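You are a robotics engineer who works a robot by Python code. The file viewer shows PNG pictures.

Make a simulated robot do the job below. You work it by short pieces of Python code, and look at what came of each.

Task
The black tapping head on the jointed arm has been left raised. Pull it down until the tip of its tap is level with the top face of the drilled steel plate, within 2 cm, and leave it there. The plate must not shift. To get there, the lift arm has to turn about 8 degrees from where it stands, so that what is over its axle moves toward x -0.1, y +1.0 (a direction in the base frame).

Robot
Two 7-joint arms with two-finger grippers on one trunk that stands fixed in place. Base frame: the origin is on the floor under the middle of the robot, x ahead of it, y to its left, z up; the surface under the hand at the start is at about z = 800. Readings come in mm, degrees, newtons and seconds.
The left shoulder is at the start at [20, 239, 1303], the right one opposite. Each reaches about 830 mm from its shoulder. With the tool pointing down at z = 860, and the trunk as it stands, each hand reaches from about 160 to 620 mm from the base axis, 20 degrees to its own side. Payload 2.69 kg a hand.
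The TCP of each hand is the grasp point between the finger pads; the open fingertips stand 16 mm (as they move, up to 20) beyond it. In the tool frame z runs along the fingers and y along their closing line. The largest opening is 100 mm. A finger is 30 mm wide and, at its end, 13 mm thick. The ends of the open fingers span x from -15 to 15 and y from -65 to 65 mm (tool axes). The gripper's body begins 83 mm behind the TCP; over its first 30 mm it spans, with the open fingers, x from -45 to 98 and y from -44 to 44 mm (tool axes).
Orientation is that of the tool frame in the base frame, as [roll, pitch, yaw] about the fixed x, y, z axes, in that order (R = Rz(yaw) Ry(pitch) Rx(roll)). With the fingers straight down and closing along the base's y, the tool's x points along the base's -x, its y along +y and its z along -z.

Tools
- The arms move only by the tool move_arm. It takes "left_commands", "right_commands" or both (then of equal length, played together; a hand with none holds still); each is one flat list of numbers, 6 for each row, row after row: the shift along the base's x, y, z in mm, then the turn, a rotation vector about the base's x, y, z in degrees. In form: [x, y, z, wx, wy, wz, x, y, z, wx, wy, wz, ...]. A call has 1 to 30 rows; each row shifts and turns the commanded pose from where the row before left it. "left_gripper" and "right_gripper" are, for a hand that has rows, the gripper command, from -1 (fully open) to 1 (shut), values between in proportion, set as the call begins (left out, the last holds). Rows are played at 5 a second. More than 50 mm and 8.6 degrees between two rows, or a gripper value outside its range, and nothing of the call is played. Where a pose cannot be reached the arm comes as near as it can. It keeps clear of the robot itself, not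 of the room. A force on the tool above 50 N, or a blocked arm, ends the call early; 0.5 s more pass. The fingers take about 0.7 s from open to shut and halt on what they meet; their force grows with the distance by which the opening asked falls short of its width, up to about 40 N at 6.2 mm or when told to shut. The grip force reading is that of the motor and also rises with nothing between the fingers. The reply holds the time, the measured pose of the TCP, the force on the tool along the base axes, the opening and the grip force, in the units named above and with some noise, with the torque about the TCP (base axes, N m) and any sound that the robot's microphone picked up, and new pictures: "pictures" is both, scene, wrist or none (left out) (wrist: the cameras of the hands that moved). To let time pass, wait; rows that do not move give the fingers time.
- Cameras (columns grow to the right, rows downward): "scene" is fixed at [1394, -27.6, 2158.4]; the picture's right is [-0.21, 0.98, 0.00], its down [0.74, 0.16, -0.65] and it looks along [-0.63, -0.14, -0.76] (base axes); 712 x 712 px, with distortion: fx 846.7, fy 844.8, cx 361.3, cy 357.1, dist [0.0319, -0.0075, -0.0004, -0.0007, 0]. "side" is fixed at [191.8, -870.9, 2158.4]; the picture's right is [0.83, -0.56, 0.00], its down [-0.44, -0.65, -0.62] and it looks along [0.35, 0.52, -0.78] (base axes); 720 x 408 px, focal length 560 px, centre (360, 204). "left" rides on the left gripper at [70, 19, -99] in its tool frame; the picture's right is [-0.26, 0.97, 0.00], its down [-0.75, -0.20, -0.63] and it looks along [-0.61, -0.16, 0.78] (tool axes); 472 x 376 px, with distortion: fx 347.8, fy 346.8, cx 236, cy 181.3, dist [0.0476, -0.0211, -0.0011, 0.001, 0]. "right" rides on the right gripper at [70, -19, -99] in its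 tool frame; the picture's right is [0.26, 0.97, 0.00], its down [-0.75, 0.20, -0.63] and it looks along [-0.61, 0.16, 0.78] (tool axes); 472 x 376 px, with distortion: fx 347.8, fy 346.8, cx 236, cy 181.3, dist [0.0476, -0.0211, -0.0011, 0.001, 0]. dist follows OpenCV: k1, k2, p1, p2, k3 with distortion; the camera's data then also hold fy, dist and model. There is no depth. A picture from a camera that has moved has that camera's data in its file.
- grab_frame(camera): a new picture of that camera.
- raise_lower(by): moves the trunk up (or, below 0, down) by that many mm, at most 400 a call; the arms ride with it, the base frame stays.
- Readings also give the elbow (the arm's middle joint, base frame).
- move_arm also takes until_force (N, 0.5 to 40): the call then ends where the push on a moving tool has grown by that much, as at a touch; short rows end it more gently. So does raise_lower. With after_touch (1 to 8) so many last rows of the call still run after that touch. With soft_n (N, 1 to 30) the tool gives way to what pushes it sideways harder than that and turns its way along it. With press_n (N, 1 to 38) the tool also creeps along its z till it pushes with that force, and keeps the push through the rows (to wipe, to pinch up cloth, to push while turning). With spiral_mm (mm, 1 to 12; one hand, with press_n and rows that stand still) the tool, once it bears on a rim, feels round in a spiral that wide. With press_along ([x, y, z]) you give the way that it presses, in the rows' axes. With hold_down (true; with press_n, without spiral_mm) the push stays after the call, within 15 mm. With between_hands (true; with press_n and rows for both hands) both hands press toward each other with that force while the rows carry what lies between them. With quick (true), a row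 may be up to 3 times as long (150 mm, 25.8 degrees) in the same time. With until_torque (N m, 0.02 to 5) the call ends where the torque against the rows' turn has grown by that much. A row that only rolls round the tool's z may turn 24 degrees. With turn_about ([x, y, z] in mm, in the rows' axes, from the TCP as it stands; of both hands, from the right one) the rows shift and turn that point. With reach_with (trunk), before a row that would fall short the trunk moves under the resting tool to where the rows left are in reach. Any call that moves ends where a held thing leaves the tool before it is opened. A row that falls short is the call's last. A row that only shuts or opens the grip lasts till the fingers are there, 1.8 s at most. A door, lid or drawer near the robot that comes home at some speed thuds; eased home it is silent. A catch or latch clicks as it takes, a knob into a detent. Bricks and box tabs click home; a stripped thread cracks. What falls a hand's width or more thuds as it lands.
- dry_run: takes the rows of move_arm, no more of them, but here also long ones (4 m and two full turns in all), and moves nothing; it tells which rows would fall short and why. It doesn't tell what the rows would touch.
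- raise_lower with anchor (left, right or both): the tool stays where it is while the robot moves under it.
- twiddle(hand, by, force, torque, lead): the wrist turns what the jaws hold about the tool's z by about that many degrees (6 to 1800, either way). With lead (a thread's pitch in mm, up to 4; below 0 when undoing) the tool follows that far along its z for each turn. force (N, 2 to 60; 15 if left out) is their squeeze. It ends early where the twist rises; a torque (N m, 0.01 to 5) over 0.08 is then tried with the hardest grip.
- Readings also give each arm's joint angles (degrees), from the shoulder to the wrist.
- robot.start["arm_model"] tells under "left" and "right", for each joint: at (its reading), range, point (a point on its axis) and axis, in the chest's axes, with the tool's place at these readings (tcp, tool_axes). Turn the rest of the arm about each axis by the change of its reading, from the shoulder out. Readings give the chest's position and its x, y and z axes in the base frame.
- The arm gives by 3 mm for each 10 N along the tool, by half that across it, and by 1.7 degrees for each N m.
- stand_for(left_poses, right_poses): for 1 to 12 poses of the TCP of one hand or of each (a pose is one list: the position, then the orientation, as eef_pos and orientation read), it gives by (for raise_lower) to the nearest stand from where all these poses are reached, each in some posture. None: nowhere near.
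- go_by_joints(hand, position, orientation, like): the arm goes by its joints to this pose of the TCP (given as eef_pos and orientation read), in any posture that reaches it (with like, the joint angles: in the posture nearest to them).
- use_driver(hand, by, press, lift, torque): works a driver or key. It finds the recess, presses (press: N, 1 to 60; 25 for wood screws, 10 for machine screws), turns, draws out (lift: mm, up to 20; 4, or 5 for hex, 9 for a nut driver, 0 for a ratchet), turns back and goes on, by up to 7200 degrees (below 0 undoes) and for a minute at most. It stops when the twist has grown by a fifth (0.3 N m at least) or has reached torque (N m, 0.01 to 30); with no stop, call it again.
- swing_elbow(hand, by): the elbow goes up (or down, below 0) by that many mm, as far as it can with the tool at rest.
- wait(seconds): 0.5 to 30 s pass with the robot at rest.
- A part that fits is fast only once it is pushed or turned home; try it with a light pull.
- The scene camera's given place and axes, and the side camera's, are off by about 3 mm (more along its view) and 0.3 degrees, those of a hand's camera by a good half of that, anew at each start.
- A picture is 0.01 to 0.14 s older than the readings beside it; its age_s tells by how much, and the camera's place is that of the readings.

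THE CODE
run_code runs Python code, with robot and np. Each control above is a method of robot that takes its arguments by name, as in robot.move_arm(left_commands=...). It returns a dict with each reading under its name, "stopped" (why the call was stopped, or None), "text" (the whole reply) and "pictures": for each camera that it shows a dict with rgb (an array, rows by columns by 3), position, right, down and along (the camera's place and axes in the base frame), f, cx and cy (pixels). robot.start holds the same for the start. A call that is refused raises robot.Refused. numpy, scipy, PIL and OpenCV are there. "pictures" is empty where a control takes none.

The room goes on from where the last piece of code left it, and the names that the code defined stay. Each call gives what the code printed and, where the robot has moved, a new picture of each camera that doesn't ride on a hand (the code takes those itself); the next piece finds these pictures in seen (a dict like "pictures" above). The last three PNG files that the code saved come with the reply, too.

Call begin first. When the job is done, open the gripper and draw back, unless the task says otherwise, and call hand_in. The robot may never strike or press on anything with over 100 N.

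Request:
begin()

```text
The code runs in /workdir/runs/start0.
t: 0.0
left_eef_pos: [429.8, -37.1, 1394.1]
left_orientation: [179.8, 0.1, -179.9]
left_ft_force: [-0.4, -0.3, 0.5]
left_torque: [0.0, 0.02, -0.03]
left_grip_width: 99.9
left_gripper_force: 0.1
left_joint angles: [154.9, -12.5, 39.0, 62.3, -7.3, -89.9, 40.1]
left_elbow: [172.3, 150.9, 1577.1]
right_eef_pos: [414.1, -432.0, 1520.5]
right_orientation: [179.9, 0.0, 179.9]
right_ft_force: [0.1, 0.6, 1.0]
right_torque: [-0.01, 0.02, -0.03]
right_grip_width: 100.0
right_gripper_force: 0.0
right_joint angles: [158.1, 6.8, -35.7, 45.1, 8.7, -112.2, -32.2]
right_elbow: [160.4, -292.9, 1589.6]
trunk travel left (down, up): [-529.0, 161.0]
chest position: [23.5, -0.0, 1301.7]
chest axes: [[0.9999, -0.0004, -0.0173], [0.0004, 1.0, 0.0001], [0.0173, -0.0001, 0.9999]]
at 0 s; pictures: scene, side
```

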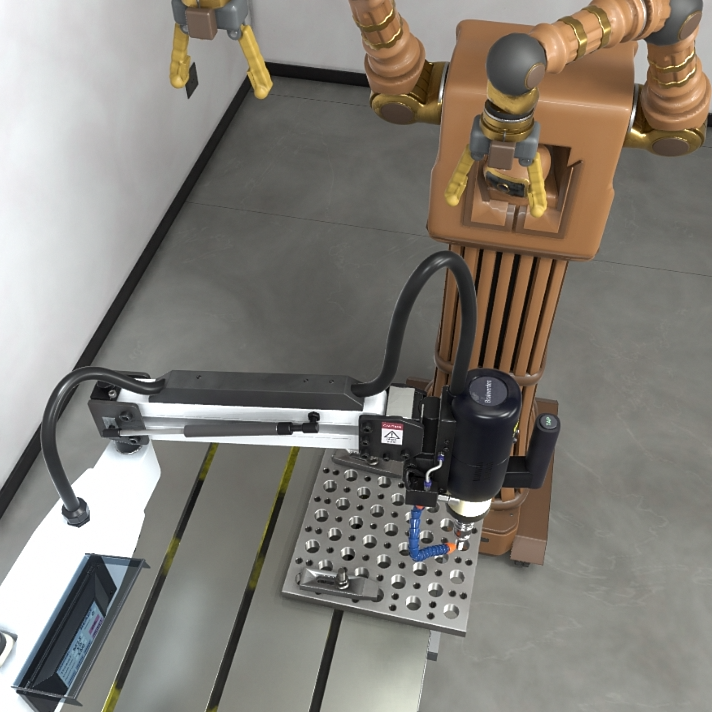

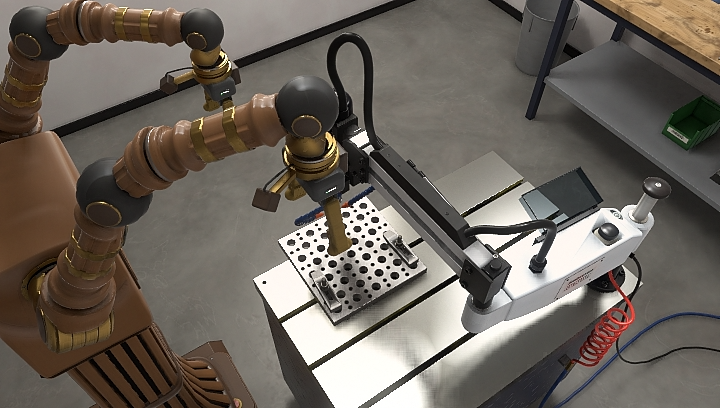

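```python
from PIL import Image
import cv2, json
print(robot.start.keys())
for k,v in robot.start.items():
    if k not in('pictures','text'): print(k,v)
def save(p,name,scale=1,crop=None):
    im=Image.fromarray(p['rgb'])
    if crop: im=im.crop(crop)
    if scale!=1: im=im.resize((int(im.width*scale),int(im.height*scale)),Image.LANCZOS)
    im.save(name)
def grab(c):
    r=robot.grab_frame(camera=c)
    return r['pictures'][c] if 'pictures' in r else r
P={}
for c in ['scene','side','left','right']:
    P[c]=grab(c)
    print(c,{k:v for k,v in P[c].items() if k!='rgb'})
save(P['scene'],'a.png',3,(330,330,600,660))
save(P['left'],'b.png',2)
save(P['right'],'c.png',2)
```

```text
dict_keys(['stopped', 'text', 't', 'left_eef_pos', 'left_orientation', 'left_ft_force', 'left_torque', 'left_grip_width', 'left_gripper_force', 'left_joint angles', 'left_elbow', 'right_eef_pos', 'right_orientation', 'right_ft_force', 'right_torque', 'right_grip_width', 'right_gripper_force', 'right_joint angles', 'right_elbow', 'trunk travel left (down, up)', 'chest position', 'chest axes', 'pictures', 'arm_model'])
stopped None
t 0.0
left_eef_pos [429.8, -37.1, 1394.1]
left_orientation [179.8, 0.1, -179.9]
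left_ft_force [-0.4, -0.3, 0.5]
left_torque [0.0, 0.02, -0.03]
left_grip_width 99.9
left_gripper_force 0.1
left_joint angles [154.9, -12.5, 39.0, 62.3, -7.3, -89.9, 40.1]
left_elbow [172.3, 150.9, 1577.1]
right_eef_pos [414.1, -432.0, 1520.5]
right_orientation [179.9, 0.0, 179.9]
right_ft_force [0.1, 0.6, 1.0]
right_torque [-0.01, 0.02, -0.03]
right_grip_width 100.0
right_gripper_force 0.0
right_joint angles [158.1, 6.8, -35.7, 45.1, 8.7, -112.2, -32.2]
right_elbow [160.4, -292.9, 1589.6]
trunk travel left (down, up) [-529.0, 161.0]
chest position [23.5, -0.0, 1301.7]
chest axes [[0.9999, -0.0004, -0.0173], [0.0004, 1.0, 0.0001], [0.0173, -0.0001, 0.9999]]
arm_model {'left': {'at': [154.87, -12.53, 38.95, 62.31, -7.31, -89.85, 40.1], 'range': [[-66.0, 170.0], [-23.0, 147.0], [-147.0, 147.0], [2.0, 144.0], [-164.0, 164.0], [-115.0, 115.0], [-172.0, 172.0]], 'point': [[-2.5, 169.9, 0.4], [-2.5, 238.9, 0.4], [36.1, 217.9, 86.5], [145.6, 150.8, 274.5], [219.9, 92.2, 306.0], [374.6, -38.2, 310.5], [376.5, -38.1, 255.5]], 'axis': [[0.0, -1.0, 0.0001], [-0.9125, 0.0, 0.4091], [-0.3993, 0.217, -0.8908], [0.6427, 0.7591, -0.1032], [-0.7645, 0.6443, -0.0221], [-0.6438, -0.7648, -0.0241], [-0.0343, -0.0025, 0.9994]], 'slides': [False, False, False, False, False, False, False], 'tcp': [381.6, -37.7, 105.6], 'tool_axes': [[-0.9994, 0.0003, -0.0343], [0.0002, 1.0, 0.0025], [0.0343, 0.0025, -0.9994]]}, 'right': {'at': [158.05, 6.81, -35.74, 45.08, 8.66, -112.24, -32.2], 'range': [[-66.0, 170.0], [-23.0, 147.0], [-147.0, 147.0], [2.0, 144.0], [-164.0, 164.0], [-115.0, 115.0], [-172.0, 172.0]], 'point': [[-2.5, -169.7, 0.4], [-2.5, -238.7, 0.4], [31.9, -250.2, 90.1], [133.7, -294.1, 288.9], [199.2, -331.6, 354.1], [355.0, -431.6, 435.7], [356.8, -431.5, 380.8]], 'axis': [[0.0, -1.0, 0.0001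], [0.9338, 0.0, -0.3577], [0.3552, -0.1186, 0.9272], [0.5799, 0.8059, -0.1191], [0.77, -0.4944, 0.4033], [-0.5332, -0.8458, -0.0189], [0.033, 0.0015, -0.9995]], 'slides': [False, False, False, False, False, False, False], 'tcp': [361.8, -431.3, 230.8], 'tool_axes': [[-0.9995, 0.0008, -0.033], [0.0008, 1.0, 0.0016], [0.033, 0.0015, -0.9995]]}}
scene {'position': array([1394. ,  -27.6, 2158.4]), 'right': array([-0.2111,  0.9775,  0.    ]), 'down': array([ 0.7441,  0.1607, -0.6485]), 'along': array([-0.6339, -0.1369, -0.7612]), 'f': 846.7, 'cx': 361.3, 'cy': 357.1, 'fy': 844.8, 'dist': array([ 0.0319, -0.0075, -0.0004, -0.0007,  0.    ]), 'model': 'radial', 'age_s': 0.085}
side {'position': array([ 191.8, -870.9, 2158.4]), 'right': array([ 0.8294, -0.5586,  0.    ]), 'down': array([-0.4374, -0.6495, -0.622 ]), 'along': array([ 0.3475,  0.5159, -0.783 ]), 'f': 560.5, 'cx': 360.0, 'cy': 204.0, 'age_s': 0.109}
left {'position': array([ 361.2,  -19.7, 1493.2]), 'right': array([0.256 , 0.9667, 0.0025]), 'down': array([ 0.7511, -0.2005,  0.6289]), 'along': array([ 0.6084, -0.1591, -0.7775]), 'f': 347.8, 'cx': 236.0, 'cy': 181.3, 'fy': 346.8, 'dist': array([ 0.0476, -0.0211, -0.0011,  0.001 ,  0.    ]), 'model': 'radial', 'age_s': 0.023}
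right {'position': array([ 342.7, -450.7, 1618.5]), 'right': array([-0.2574,  0.9663,  0.0025]), 'down': array([0.7513, 0.1985, 0.6294]), 'along': array([ 0.6076,  0.1638, -0.7771]), 'f': 347.8, 'cx': 236.0, 'cy': 181.3, 'fy': 346.8, 'dist': array([ 0.0476, -0.0211, -0.0011,  0.001 ,  0.    ]), 'model': 'radial', 'age_s': 0.037}
at 0 s; pictures: a.png, b.png, c.png
```

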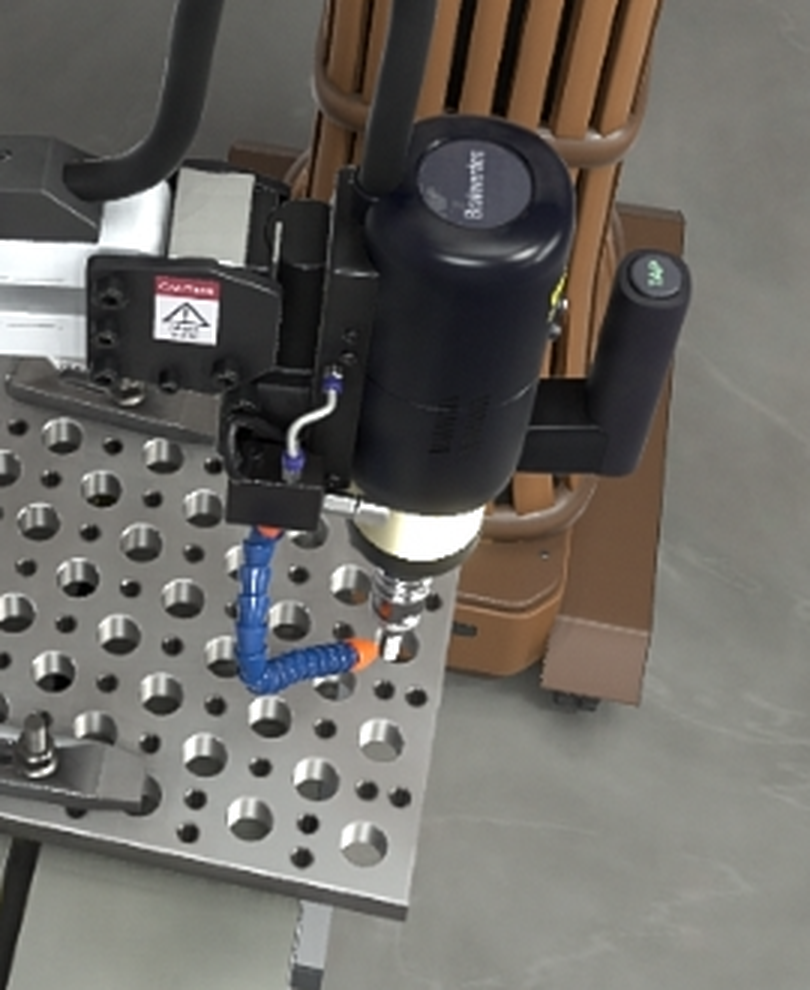

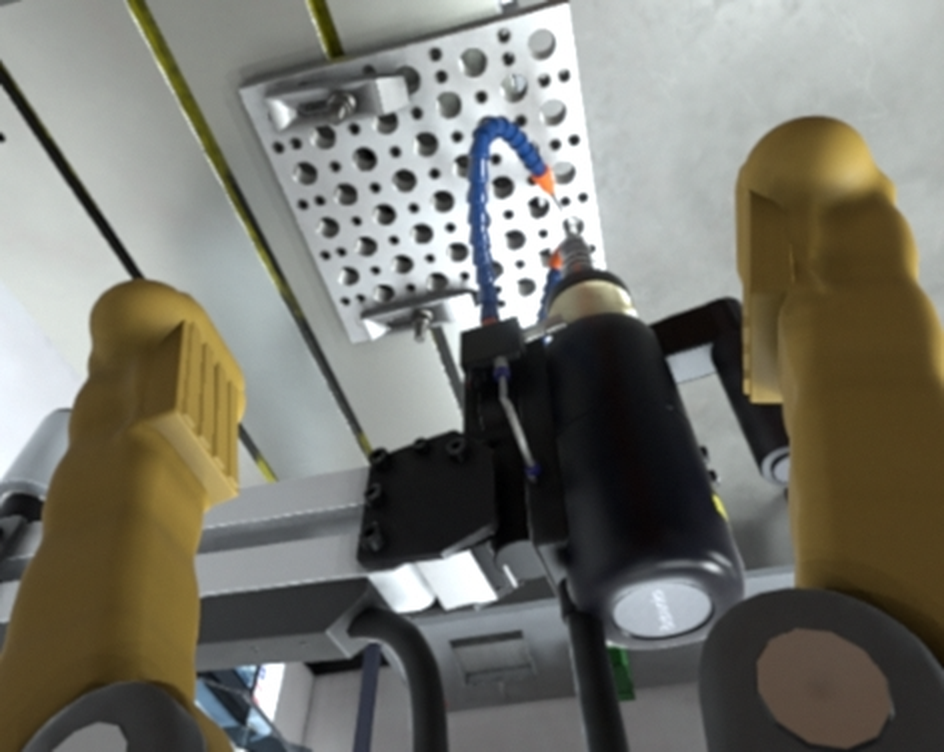

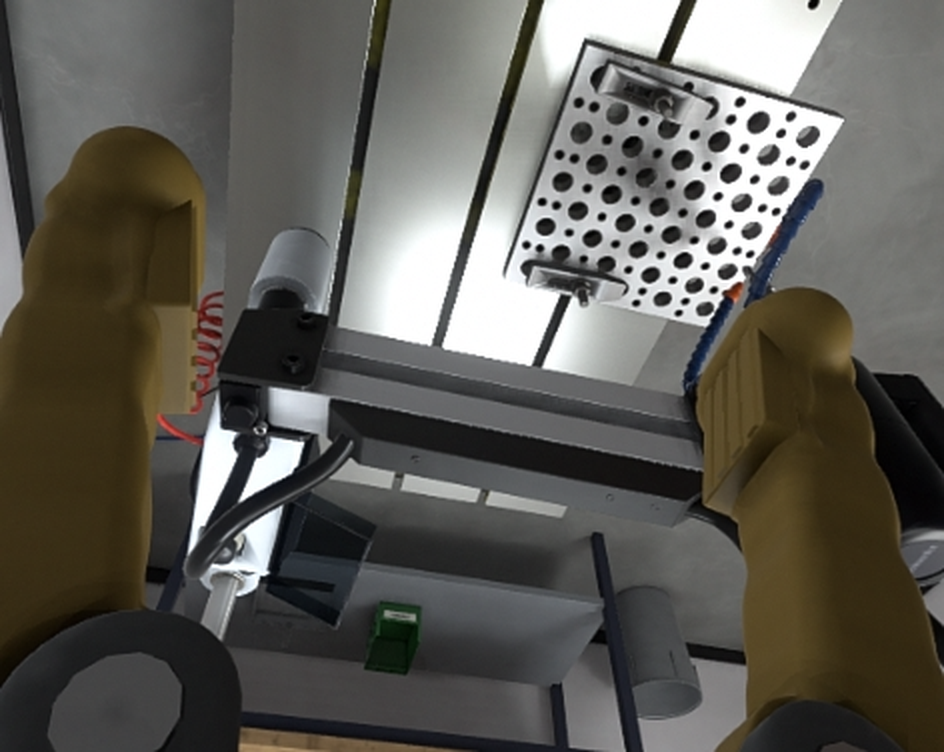

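```python
def K(p): return np.array([[p['f'],0,p['cx']],[0,p.get('fy',p['f']),p['cy']],[0,0,1.]])
def D(p): return np.array(p.get('dist',np.zeros(5)),float)
def Rm(p):
    R=np.array([p['right'],p['down'],p['along']],float)
    U,_,Vt=np.linalg.svd(R); return U@Vt
def ray(p,uv):
    n=cv2.undistortPoints(np.array([[uv]],float),K(p),D(p))[0,0]
    d=Rm(p).T@np.array([n[0],n[1],1.]); return np.array(p['position'],float),d/np.linalg.norm(d)
def proj(p,X):
    X=np.atleast_2d(np.array(X,float)); c=(X-p['position'])@Rm(p).T
    return cv2.projectPoints(c,np.zeros(3),np.zeros(3),K(p),D(p))[0][:,0]
def tri(*obs):
    A=np.zeros((3,3));b=np.zeros(3)
    for p,uv in obs:
        o,d=ray(p,uv);M=np.eye(3)-np.outer(d,d);A+=M;b+=M@o
    X=np.linalg.solve(A,b)
    return X.round(1),[ (proj(p,X)[0]-uv).round(1).tolist() for p,uv in obs]
def atz(p,uv,z):
    o,d=ray(p,uv); return (o+d*(z-o[2])/d[2]).round(1)
P0=dict(P)
def z3(x,y): return (330+(x+.5)/3-.5,330+(y+.5)/3-.5)
def h(x,y): return ((x+.5)/2-.5,(y+.5)/2-.5)
print('motor top',tri((P['scene'],z3(474,184)),(P['left'],h(662,610))))
print('button',tri((P['scene'],z3(656,273)),(P['left'],h(783,466))))
print('plate c near-left',tri((P['left'],h(569,3)),(P['right'],h(843,116)),(P['side'],(279,240))))
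print('plate c near-right',tri((P['left'],h(240,90)),(P['right'],h(585,40)),(P['side'],(334,322))))
print('plate c far-right',tri((P['left'],h(352,343)),(P['right'],h(504,276)),(P['side'],(427,268)),(P['scene'],(282,591))))
print('nozzle',tri((P['scene'],z3(378,648)),(P['left'],h(553,197))))
save(P['side'],'a.png',4,(240,100,480,340))
save(P['scene'],'b.png',8,(420,480,520,580))
save(P['left'],'c.png',8,(240,70,340,170))
```

```text
motor top (array([ 697.3,   -9.7, 1295.5]), [[0.8, 0.1], [-1.1, 0.1]])
button (array([ 679.9,   74. , 1231.5]), [[-1.8, 0.1], [2.4, -0.2]])
plate c near-left (array([513.8,  25.8, 828.6]), [[-0.5, -2.4], [-0.9, 1.9], [-0.1, 0.1]])
plate c near-right (array([ 508.9, -281.1,  826.2]), [[-0.8, -1.7], [0.1, 1.2], [0.4, 0.0]])
plate c far-right (array([ 812. , -285.6,  825.7]), [[0.5, -1.5], [-2.0, 1.1], [0.3, -0.3], [1.8, -1.2]])
nozzle (array([681.6, -18. , 845.8]), [[-0.9, -0.2], [0.8, -0.2]])
at 0 s; pictures: a.png, b.png, c.png
```

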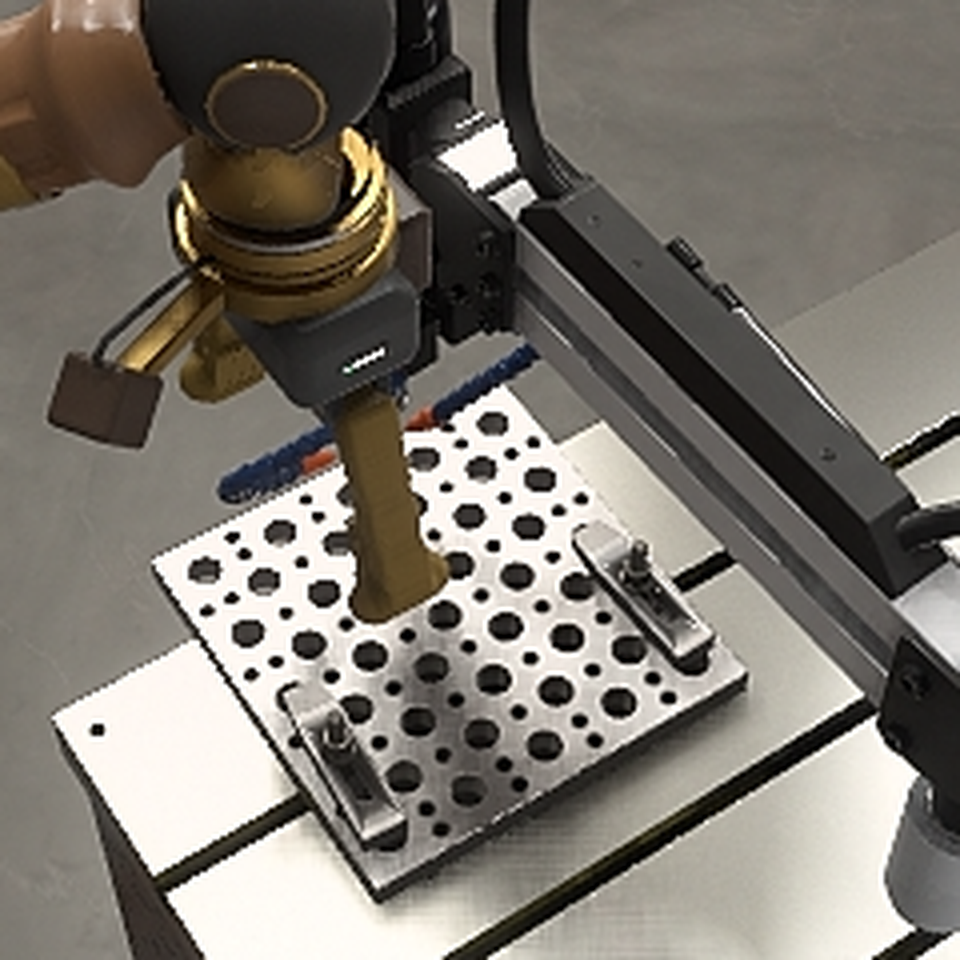

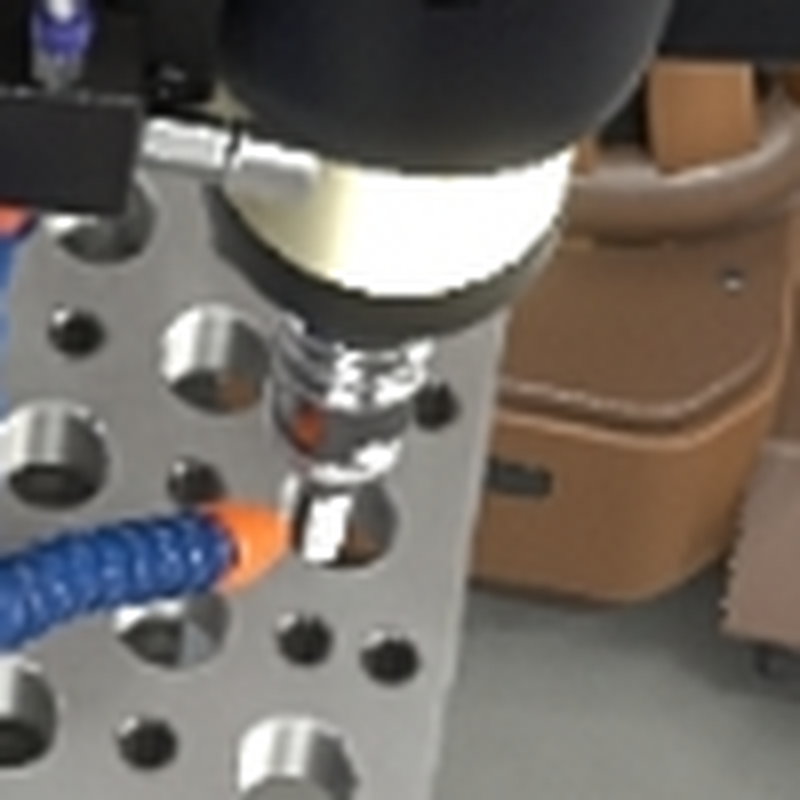

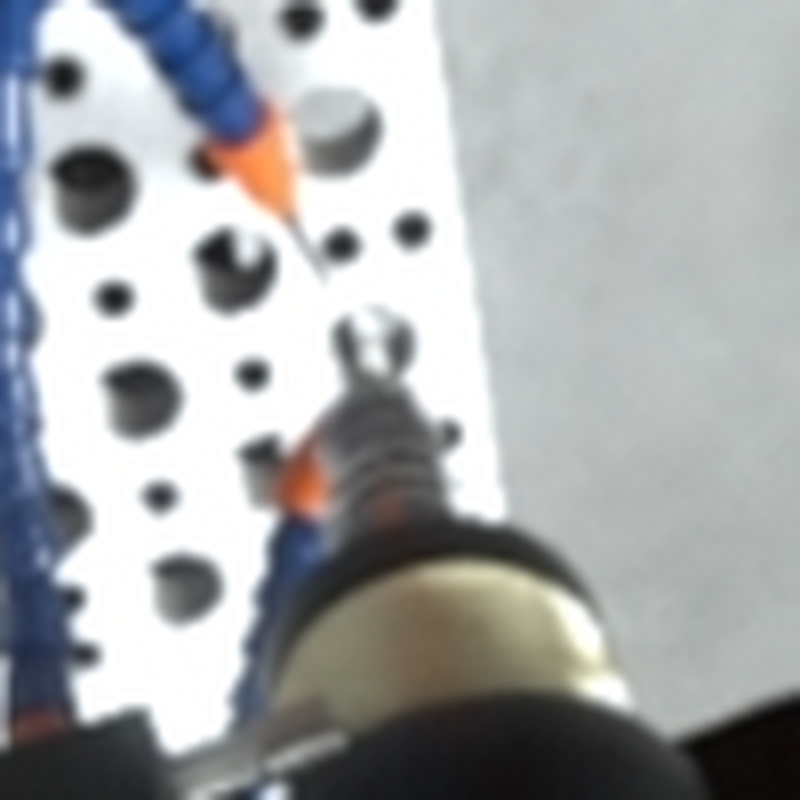

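```python
def onaxis(p,uv,xy):
    o,d=ray(p,uv); t=((np.array(xy)-o[:2])@d[:2])/(d[:2]@d[:2]); return (o+t*d).round(1)
print('tip scene',onaxis(P['scene'],(420+322/8-.5,480+560/8-.5),(697.3,-9.7)))
print('tip left',onaxis(P['left'],(240+368/8-.5,70+325/8-.5),(697.3,-9.7)))
print('tip tri',tri((P['scene'],(420+322/8-.5,480+556/8-.5)),(P['left'],(240+368/8-.5,70+325/8-.5))))
print('plate far-left',atz(P['scene'],(466,631),827))
print('handle bottom',onaxis(P['scene'],z3(615,465),(680,74)))
# lift arm
print('screw1',tri((P['scene'],(196,379)),(P['right'],h(415,459)),(P['side'],(240+828/4,100+455/4))))
print('screw2',tri((P['scene'],(308,381)),(P['right'],h(610,497)),(P['side'],(240+637/4,100+262/4))))
save(P['scene'],'a.png',3,(60,330,400,520))
save(P['side'],'b.png',3,(400,140,720,400))
```

```text
tip scene [697.3  -8.9 864.4]
tip left [697.2  -6.8 873.7]
tip tri (array([699.3,  -7.9, 869.8]), [[0.7, 0.1], [-0.6, 0.1]])
plate far-left [818.8  21.2 827. ]
handle bottom [ 681.3   82.4 1074.6]
screw1 (array([ 726.9, -396.7, 1256.4]), [[4.5, -0.6], [-2.9, -0.6], [1.2, -0.4]])
screw2 (array([ 712.6, -246.4, 1273.2]), [[1.1, -0.1], [-1.6, -0.1], [-0.3, -0.3]])
at 0 s; pictures: a.png, b.png
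```

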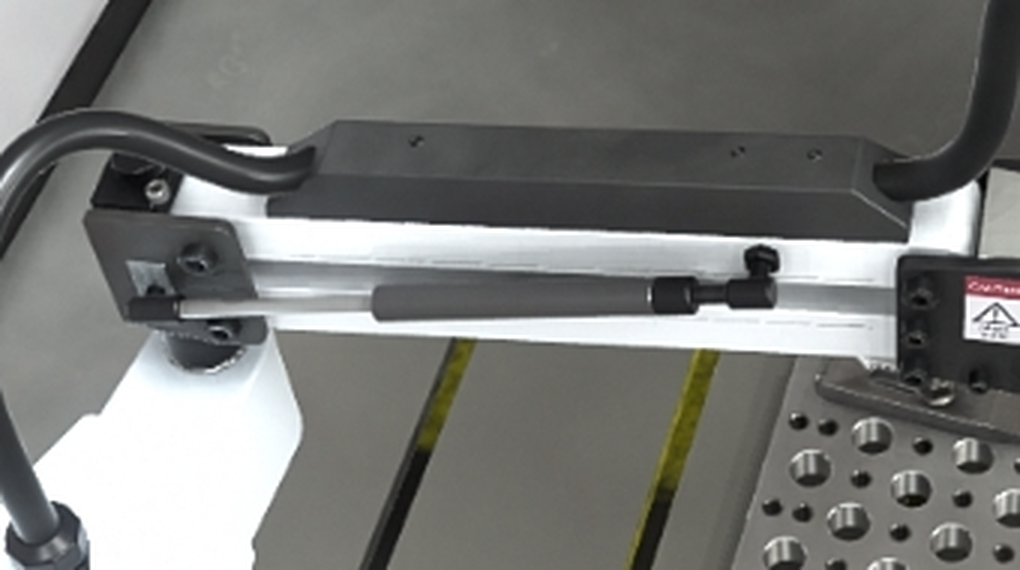

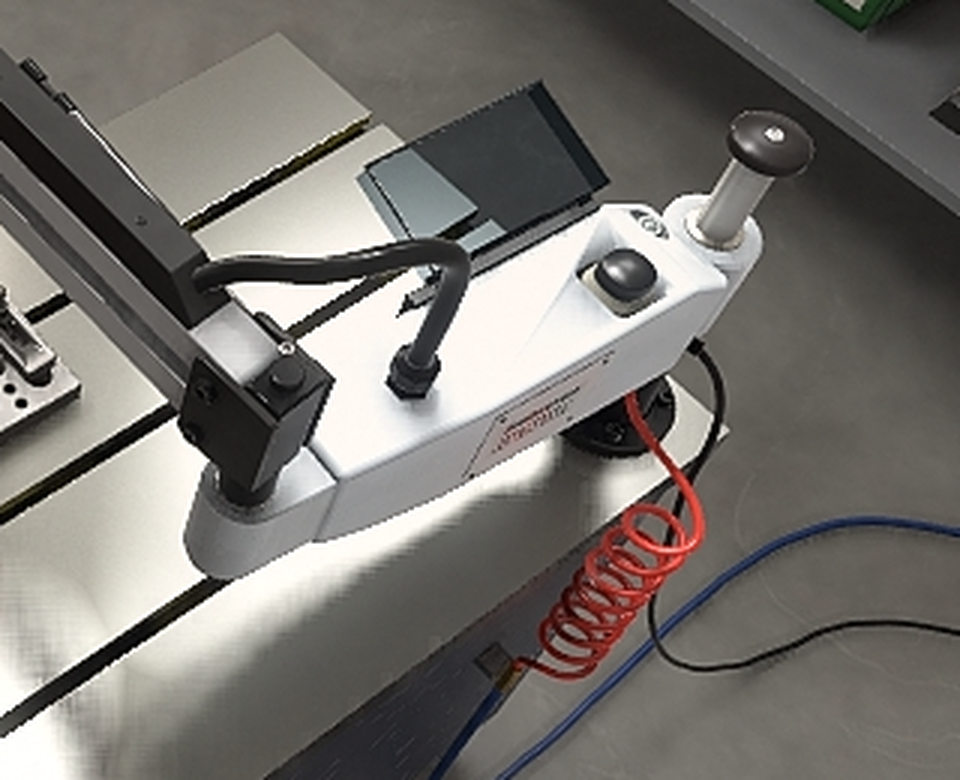

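```python
from scipy.spatial.transform import Rotation as Rot
last=robot.start
def pose(hand,r=None):
    r=r or last
    return np.array(r[hand+'_eef_pos'],float),Rot.from_euler('xyz',r[hand+'_orientation'],degrees=True)
def frame(z,x):
    z=np.array(z,float);z/=np.linalg.norm(z);x=np.array(x,float);x-=z*(x@z);x/=np.linalg.norm(x)
    return Rot.from_matrix(np.c_[x,np.cross(z,x),z])
def rows(p0,R0,p1,R1,step=30,ang=6):
    d=np.array(p1,float)-p0; w=(R1*R0.inv()).as_rotvec(degrees=True)
    n=int(max(1,np.ceil(np.linalg.norm(d)/step),np.ceil(np.linalg.norm(w)/ang)))
    return [float(v) for v in np.tile(np.r_[d,w]/n,n)]
def one(p0,R0,p1,R1):
    return [float(v) for v in np.r_[np.array(p1,float)-p0,(R1*R0.inv()).as_rotvec(degrees=True)]]
p0,R0=pose('left')
for a in (10,25):
  for up in (1,-1):
    z=np.array([np.sin(np.radians(a)),-np.cos(np.radians(a)),0]);R1=frame(z,[0,0,up])
    G=np.array([680,76,1165.])
    c=one(p0,R0,[450,230,1350],R0)+one(np.array([450,230,1350.]),R0,G-150*z,R1)+one(G-150*z,R1,G,R1)+[0,0,-55,0,0,0]
    print(a,up,R1.as_euler('xyz',degrees=True).round(1),robot.dry_run(left_commands=c)['text'])
p0,R0=pose('right')
R1=Rot.from_euler('y',-35,degrees=True)*R0
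print(R1.as_matrix().round(2))
print(robot.dry_run(right_commands=one(p0,R0,[420,-300,1200],R0)+one(np.array([420,-300,1200.]),R0,[470,-200,950],R1))['text'])
```

```text
10 1 [100. -90.   0.] left hand would fall short: row 2, 3, 4 (row 2: the arm is stretched; short by 85.0 mm and 39.0 degrees; the last pose is in reach with the trunk moved by -200.0 mm; with reach_with the robot looks for a place from which the rows are in reach)
10 -1 [80. 90.  0.] left hand would fall short: row 2, 3, 4 (row 2: the arm is stretched; short by 10.0 mm and 4.0 degrees; the last pose is in reach with the trunk moved by -200.0 mm; with reach_with the robot looks for a place from which the rows are in reach)
25 1 [115. -90.   0.] every row is in reach
25 -1 [65. 90.  0.] every row is in reach
[[-0.82  0.    0.57]
 [ 0.    1.    0.  ]
 [-0.57  0.   -0.82]]
every row is in reach
at 0 s; pictures: scene, side
```

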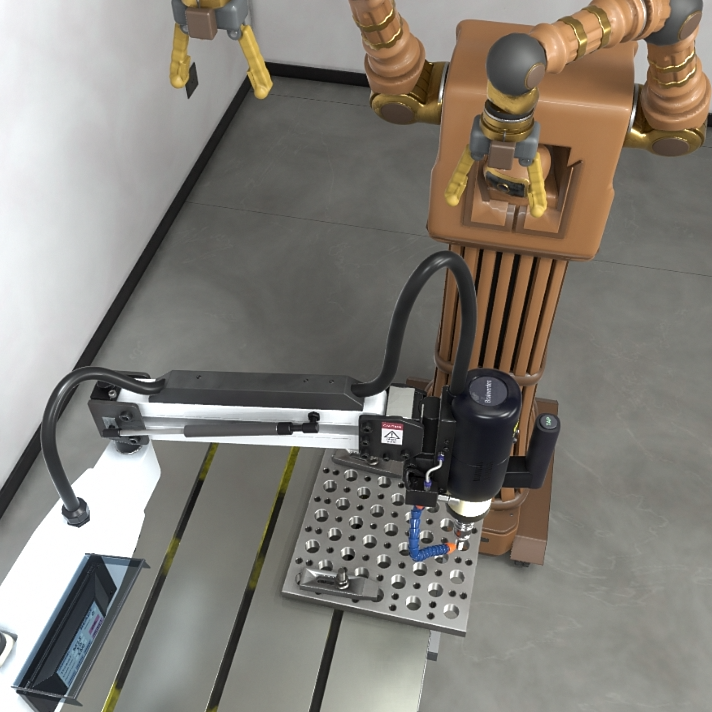

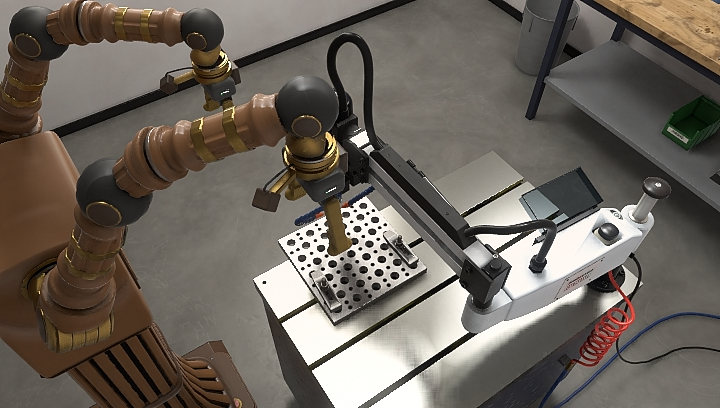

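```python
import warnings; warnings.filterwarnings('ignore')
def show(r,hand):
    print('stopped',r['stopped'],'t',r['t'])
    for k in ('eef_pos','orientation','ft_force','torque','grip_width','gripper_force','joint angles','elbow'): print(' ',k,r.get(hand+'_'+k))
def go(hand,p1,R1=None,step=30,ang=6,**kw):
    global last
    p0,R0=pose(hand)
    if R1 is None: R1=R0
    last=robot.move_arm(**{hand+'_commands':rows(p0,R0,p1,R1,step,ang)},**kw)
    show(last,hand); return last
a=30
zg=np.array([np.sin(np.radians(a)),-np.cos(np.radians(a)),0]);RG=frame(zg,[0,0,1])
G=np.array([680,76,1165.])
p0,R0=pose('left')
print(robot.dry_run(left_commands=one(p0,R0,[450,240,1350],R0)+one(np.array([450,240,1350.]),R0,G-190*zg,RG)+one(G-190*zg,RG,G,RG)+[0,0,-55,0,0,0])['text'])
go('left',[450,240,1350])
go('left',G-190*zg,RG)
P1=grab('left'); save(P1,'a.png',2)
```

```text
every row is in reach
stopped None t 2.6
  eef_pos [450.5, 238.0, 1348.6]
  orientation [179.9, 0.0, 180.0]
  ft_force [0.0, 0.6, 0.4]
  torque [0.05, 0.01, 0.01]
  grip_width 99.9
  gripper_force 0.0
  joint angles [162.3, 18.2, 20.6, 90.2, -23.4, -78.6, 20.0]
  elbow [139.5, 328.4, 1591.9]
stopped None t 8.8
  eef_pos [582.3, 241.9, 1166.5]
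  orientation [-139.7, -89.9, -100.5]
  ft_force [0.6, 0.8, 0.5]
  torque [0.02, 0.02, 0.02]
  grip_width 99.9
  gripper_force 0.0
  joint angles [108.5, 53.5, 37.2, 86.3, 53.6, -50.6, 39.0]
  elbow [223.2, 485.5, 1344.2]
at 9 s; pictures: scene, side, a.png
```

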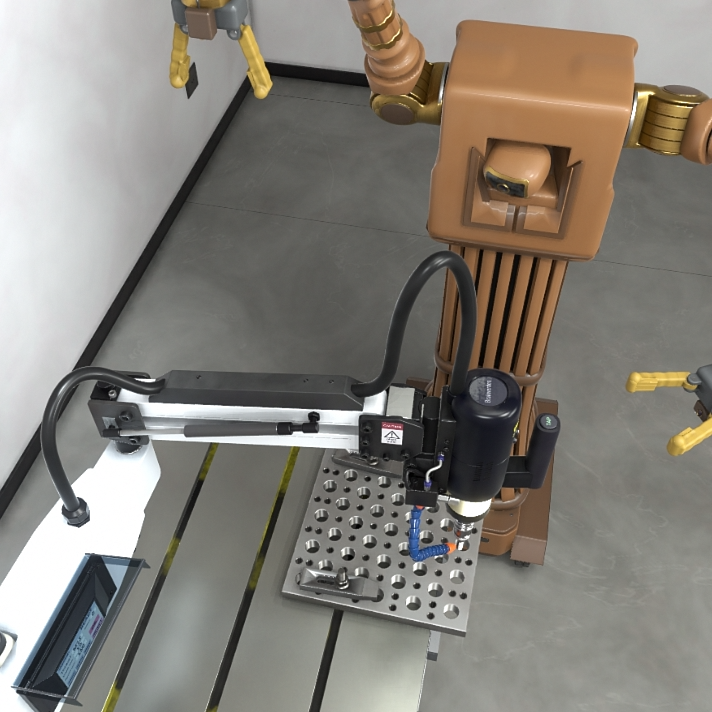

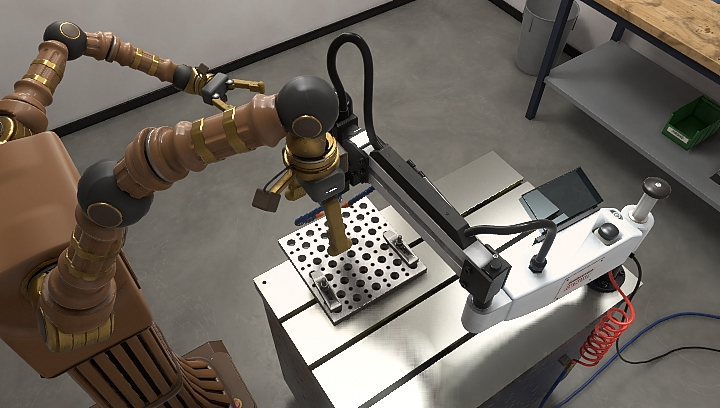

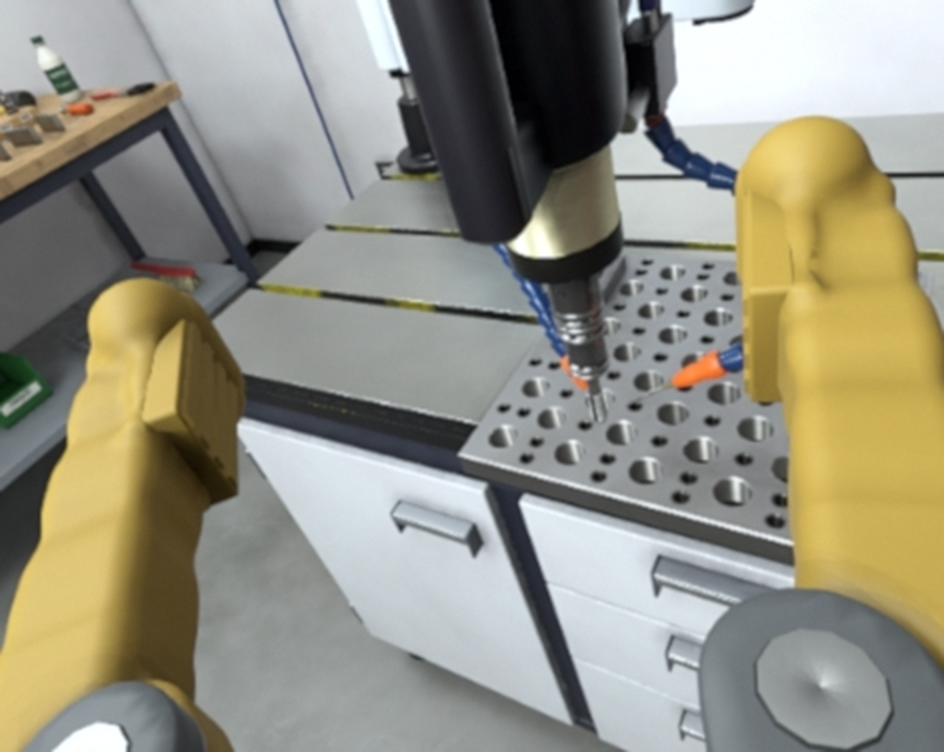

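```python
S=G-190*zg
go('left',S+[0,0,130]+50*zg)
P2=grab('left'); save(P2,'a.png',2)
go('left',S+[0,0,0])
go('left',S+[0,0,-150])
P3=grab('left'); save(P3,'b.png',2)
```

```text
stopped None t 10.6
  eef_pos [610.8, 197.0, 1298.8]
  orientation [-146.8, -89.6, -93.5]
  ft_force [-0.6, -0.1, -0.3]
  torque [0.0, 0.0, 0.02]
  grip_width 99.9
  gripper_force 0.0
  joint angles [124.4, 48.0, 37.4, 88.2, 53.6, -41.8, 53.0]
  elbow [222.6, 464.2, 1411.8]
stopped None t 12.1
  eef_pos [585.3, 242.6, 1161.4]
  orientation [-121.6, -89.8, -118.7]
  ft_force [-0.1, 0.7, -0.8]
  torque [0.0, -0.01, 0.01]
  grip_width 99.9
  gripper_force 0.2
  joint angles [107.1, 53.2, 37.9, 85.4, 53.5, -51.1, 38.7]
  elbow [226.9, 487.2, 1338.5]
stopped None t 13.6
  eef_pos [582.3, 240.6, 1017.0]
  orientation [-83.8, -89.9, -156.6]
  ft_force [0.1, 0.6, 0.4]
  torque [0.02, 0.01, -0.02]
  grip_width 99.9
  gripper_force 0.0
  joint angles [81.9, 43.3, 42.9, 65.8, 58.6, -63.3, 29.7]
  elbow [260.2, 447.0, 1241.6]
at 14 s; pictures: scene, side, a.png, b.png
```

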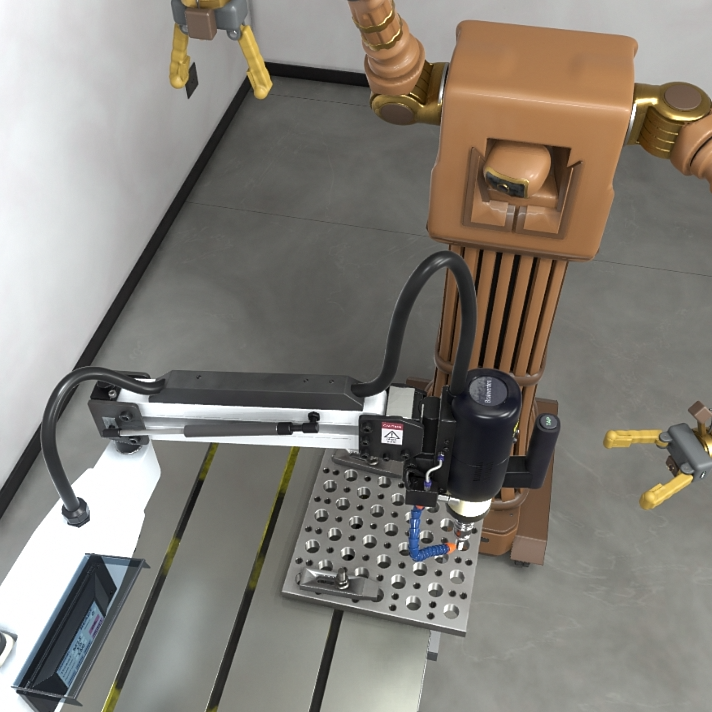

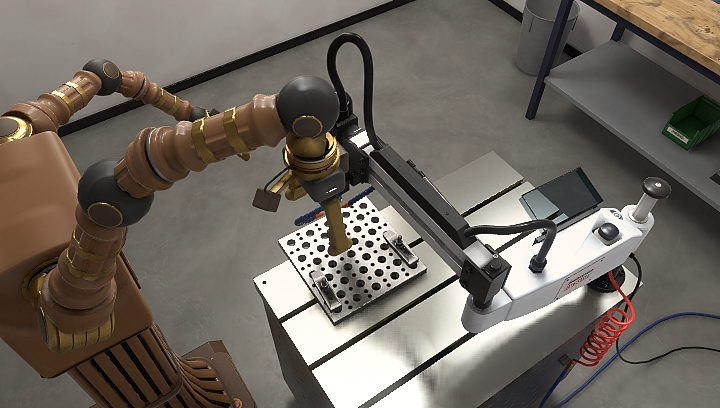

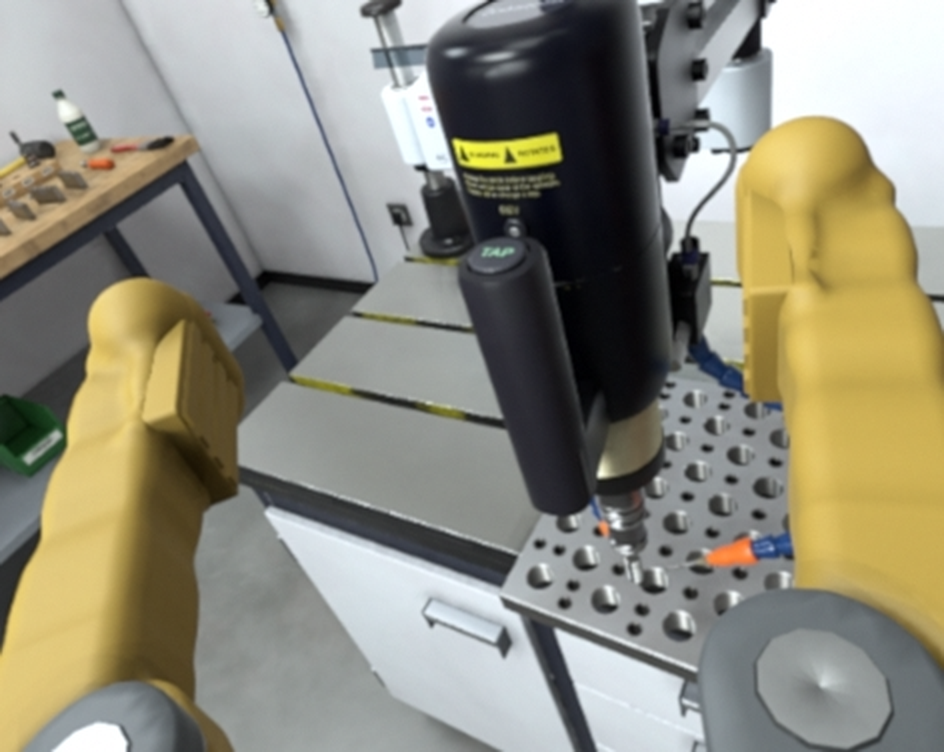

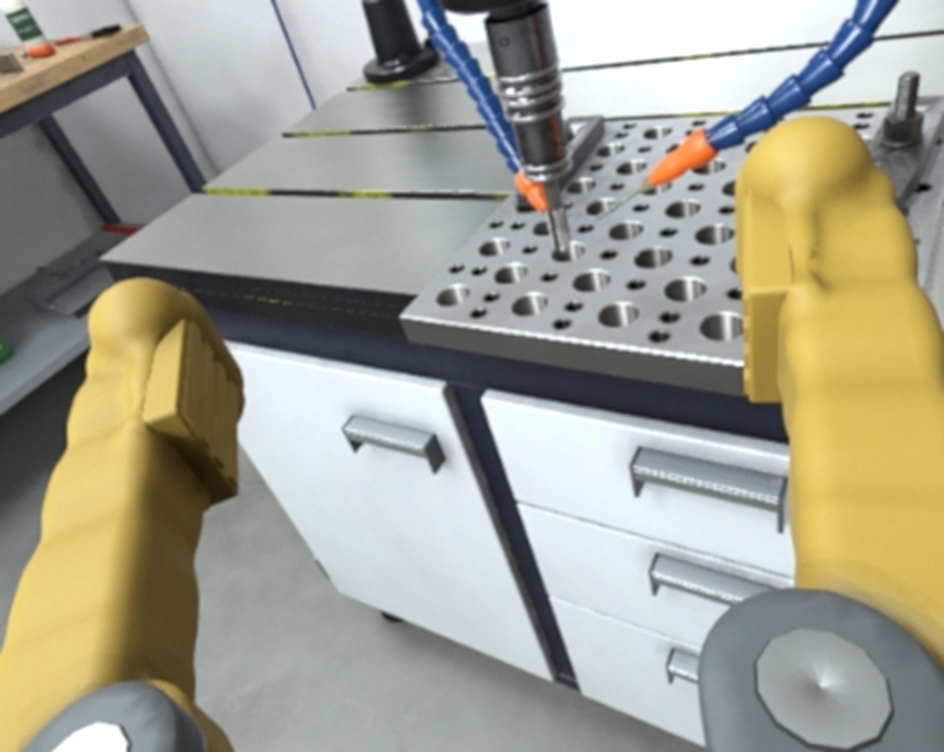

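```python
sc=P0['scene']
print('tip',tri((P1,h(599,421)),(P2,h(636,583)),(P3,h(564,258)),(sc,(459.8,549.2)),(P0['left'],(285.5,110.1))))
print('corner',tri((P1,h(459,455)),(P2,h(501,592)),(P3,h(401,316)),(sc,(466,631))))
print('button',tri((P2,h(497,253)),(sc,z3(656,273))))
print('handle bottom ctr',tri((P1,h(493,226)),(P2,h(561,497)),(sc,z3(613,462))))
for z in (1100,1150,1200):
    print(z,proj(P1,[681,79,z])*2,proj(P2,[681,79,z])*2,(proj(sc,[681,79,z])-330)*3)
save(P2,'a.png',4,(200,80,360,320))
go('left',S)
p0,R0=pose('right')
RV=Rot.from_euler('z',25,degrees=True)*Rot.from_euler('y',-35,degrees=True)*R0
print(robot.dry_run(right_commands=one(p0,R0,[400,-350,1200],R0)+one(np.array([400,-350,1200.]),R0,[430,-170,930],RV))['text'])
```

```text
tip (array([704.1,  -5. , 864.8]), [[2.4, 0.6], [2.7, -0.8], [0.4, -2.8], [1.7, 4.2], [1.0, 0.8]])
corner (array([824.2,  26.4, 828.1]), [[1.7, -1.2], [1.4, 0.2], [0.2, -1.8], [2.9, 3.6]])
button (array([ 686. ,   78.9, 1235. ]), [[4.3, -3.9], [2.0, 2.7]])
handle bottom ctr (array([ 689.3,   82.5, 1086.7]), [[0.9, 0.9], [1.1, -2.6], [1.5, 1.2]])
1100 [[506.63083877 198.03080434]] [[575.69259477 473.35288474]] [[615.07497301 434.46803323]]
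1150 [[478.12296442  86.67832096]] [[557.13477283 402.63345092]] [[631.49969218 377.30005311]]
1200 [[442.32172392 -53.98988658]] [[534.81965098 317.10845475]] [[649.01129576 316.42117565]]
stopped None t 15.2
  eef_pos [584.4, 238.8, 1164.2]
  orientation [-161.0, -89.6, -79.3]
  ft_force [-0.2, 0.0, -0.9]
  torque [-0.02, 0.01, 0.02]
  grip_width 99.9
  gripper_force 0.1
  joint angles [107.3, 53.4, 38.4, 86.2, 53.4, -50.0, 38.8]
  elbow [223.3, 484.6, 1340.9]
every row is in reach
at 15 s; pictures: scene, side, a.png
```

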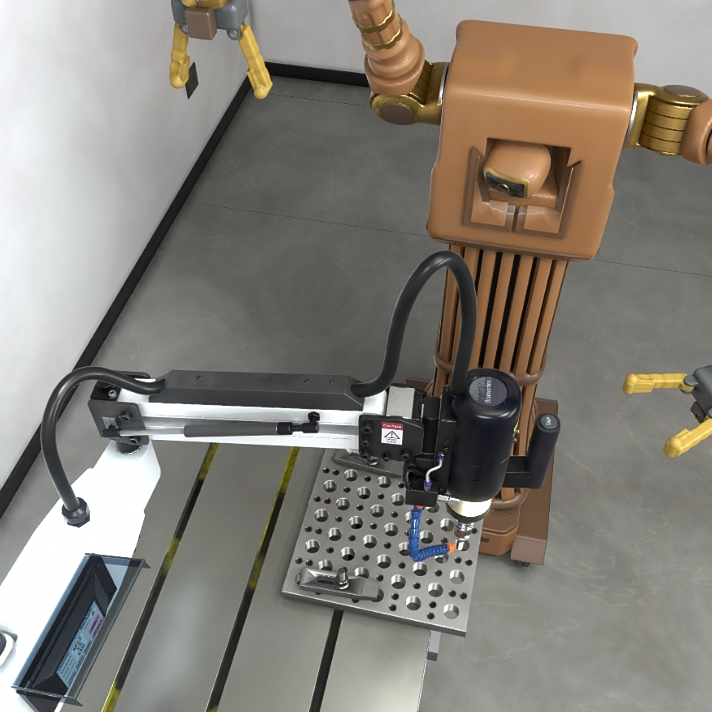

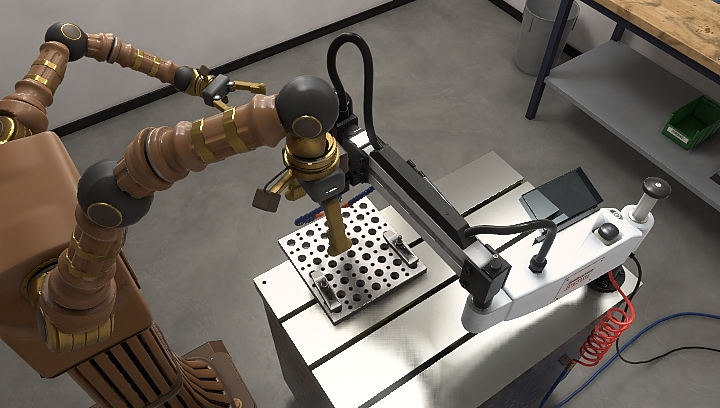

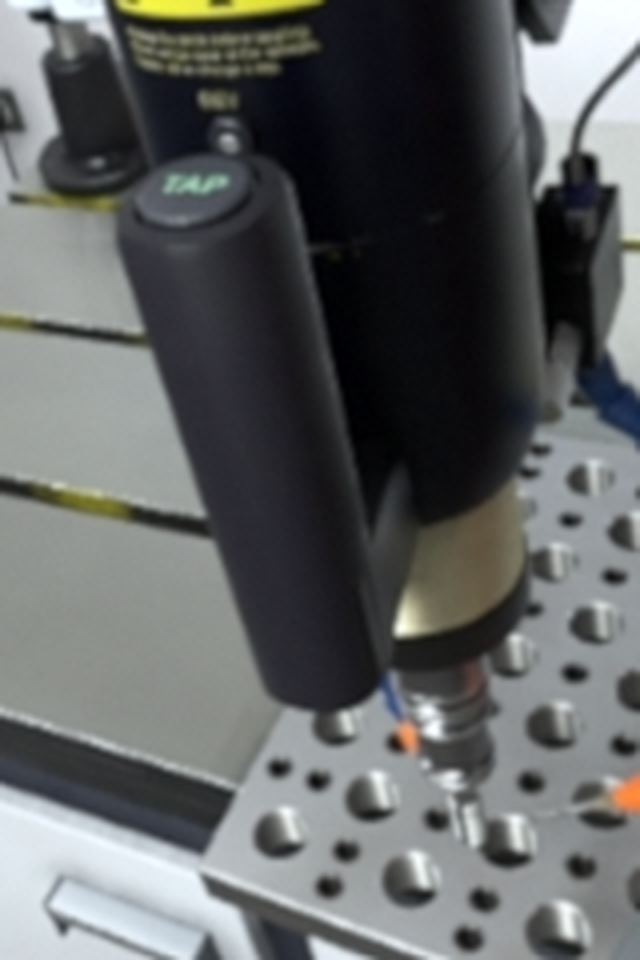

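```python
go('right',[400,-350,1200])
go('right',[420,-170,950],RV)
Q1=grab('right'); save(Q1,'a.png',2); print(Q1['position'],Q1['along'])
```

```text
stopped None t 18.0
  eef_pos [400.4, -350.4, 1197.9]
  orientation [-179.8, 0.1, 179.9]
  ft_force [0.5, -0.6, -0.3]
  torque [0.01, 0.0, 0.0]
  grip_width 100.0
  gripper_force 0.2
  joint angles [156.8, -5.0, -24.8, 113.9, 19.3, -47.2, -34.5]
  elbow [172.9, -225.0, 1588.0]
stopped None t 21.5
  eef_pos [416.7, -169.5, 953.8]
  orientation [179.8, 34.8, -155.0]
  ft_force [-0.6, -0.2, -0.2]
  torque [0.0, 0.03, 0.01]
  grip_width 100.0
  gripper_force 0.1
  joint angles [112.0, 25.0, 20.1, 128.4, 3.8, 42.2, -51.0]
  elbow [304.3, -366.5, 1389.2]
[ 321.1 -235.5  994.2] [ 0.7837  0.5491 -0.2904]
at 22 s; pictures: scene, side, a.png
```

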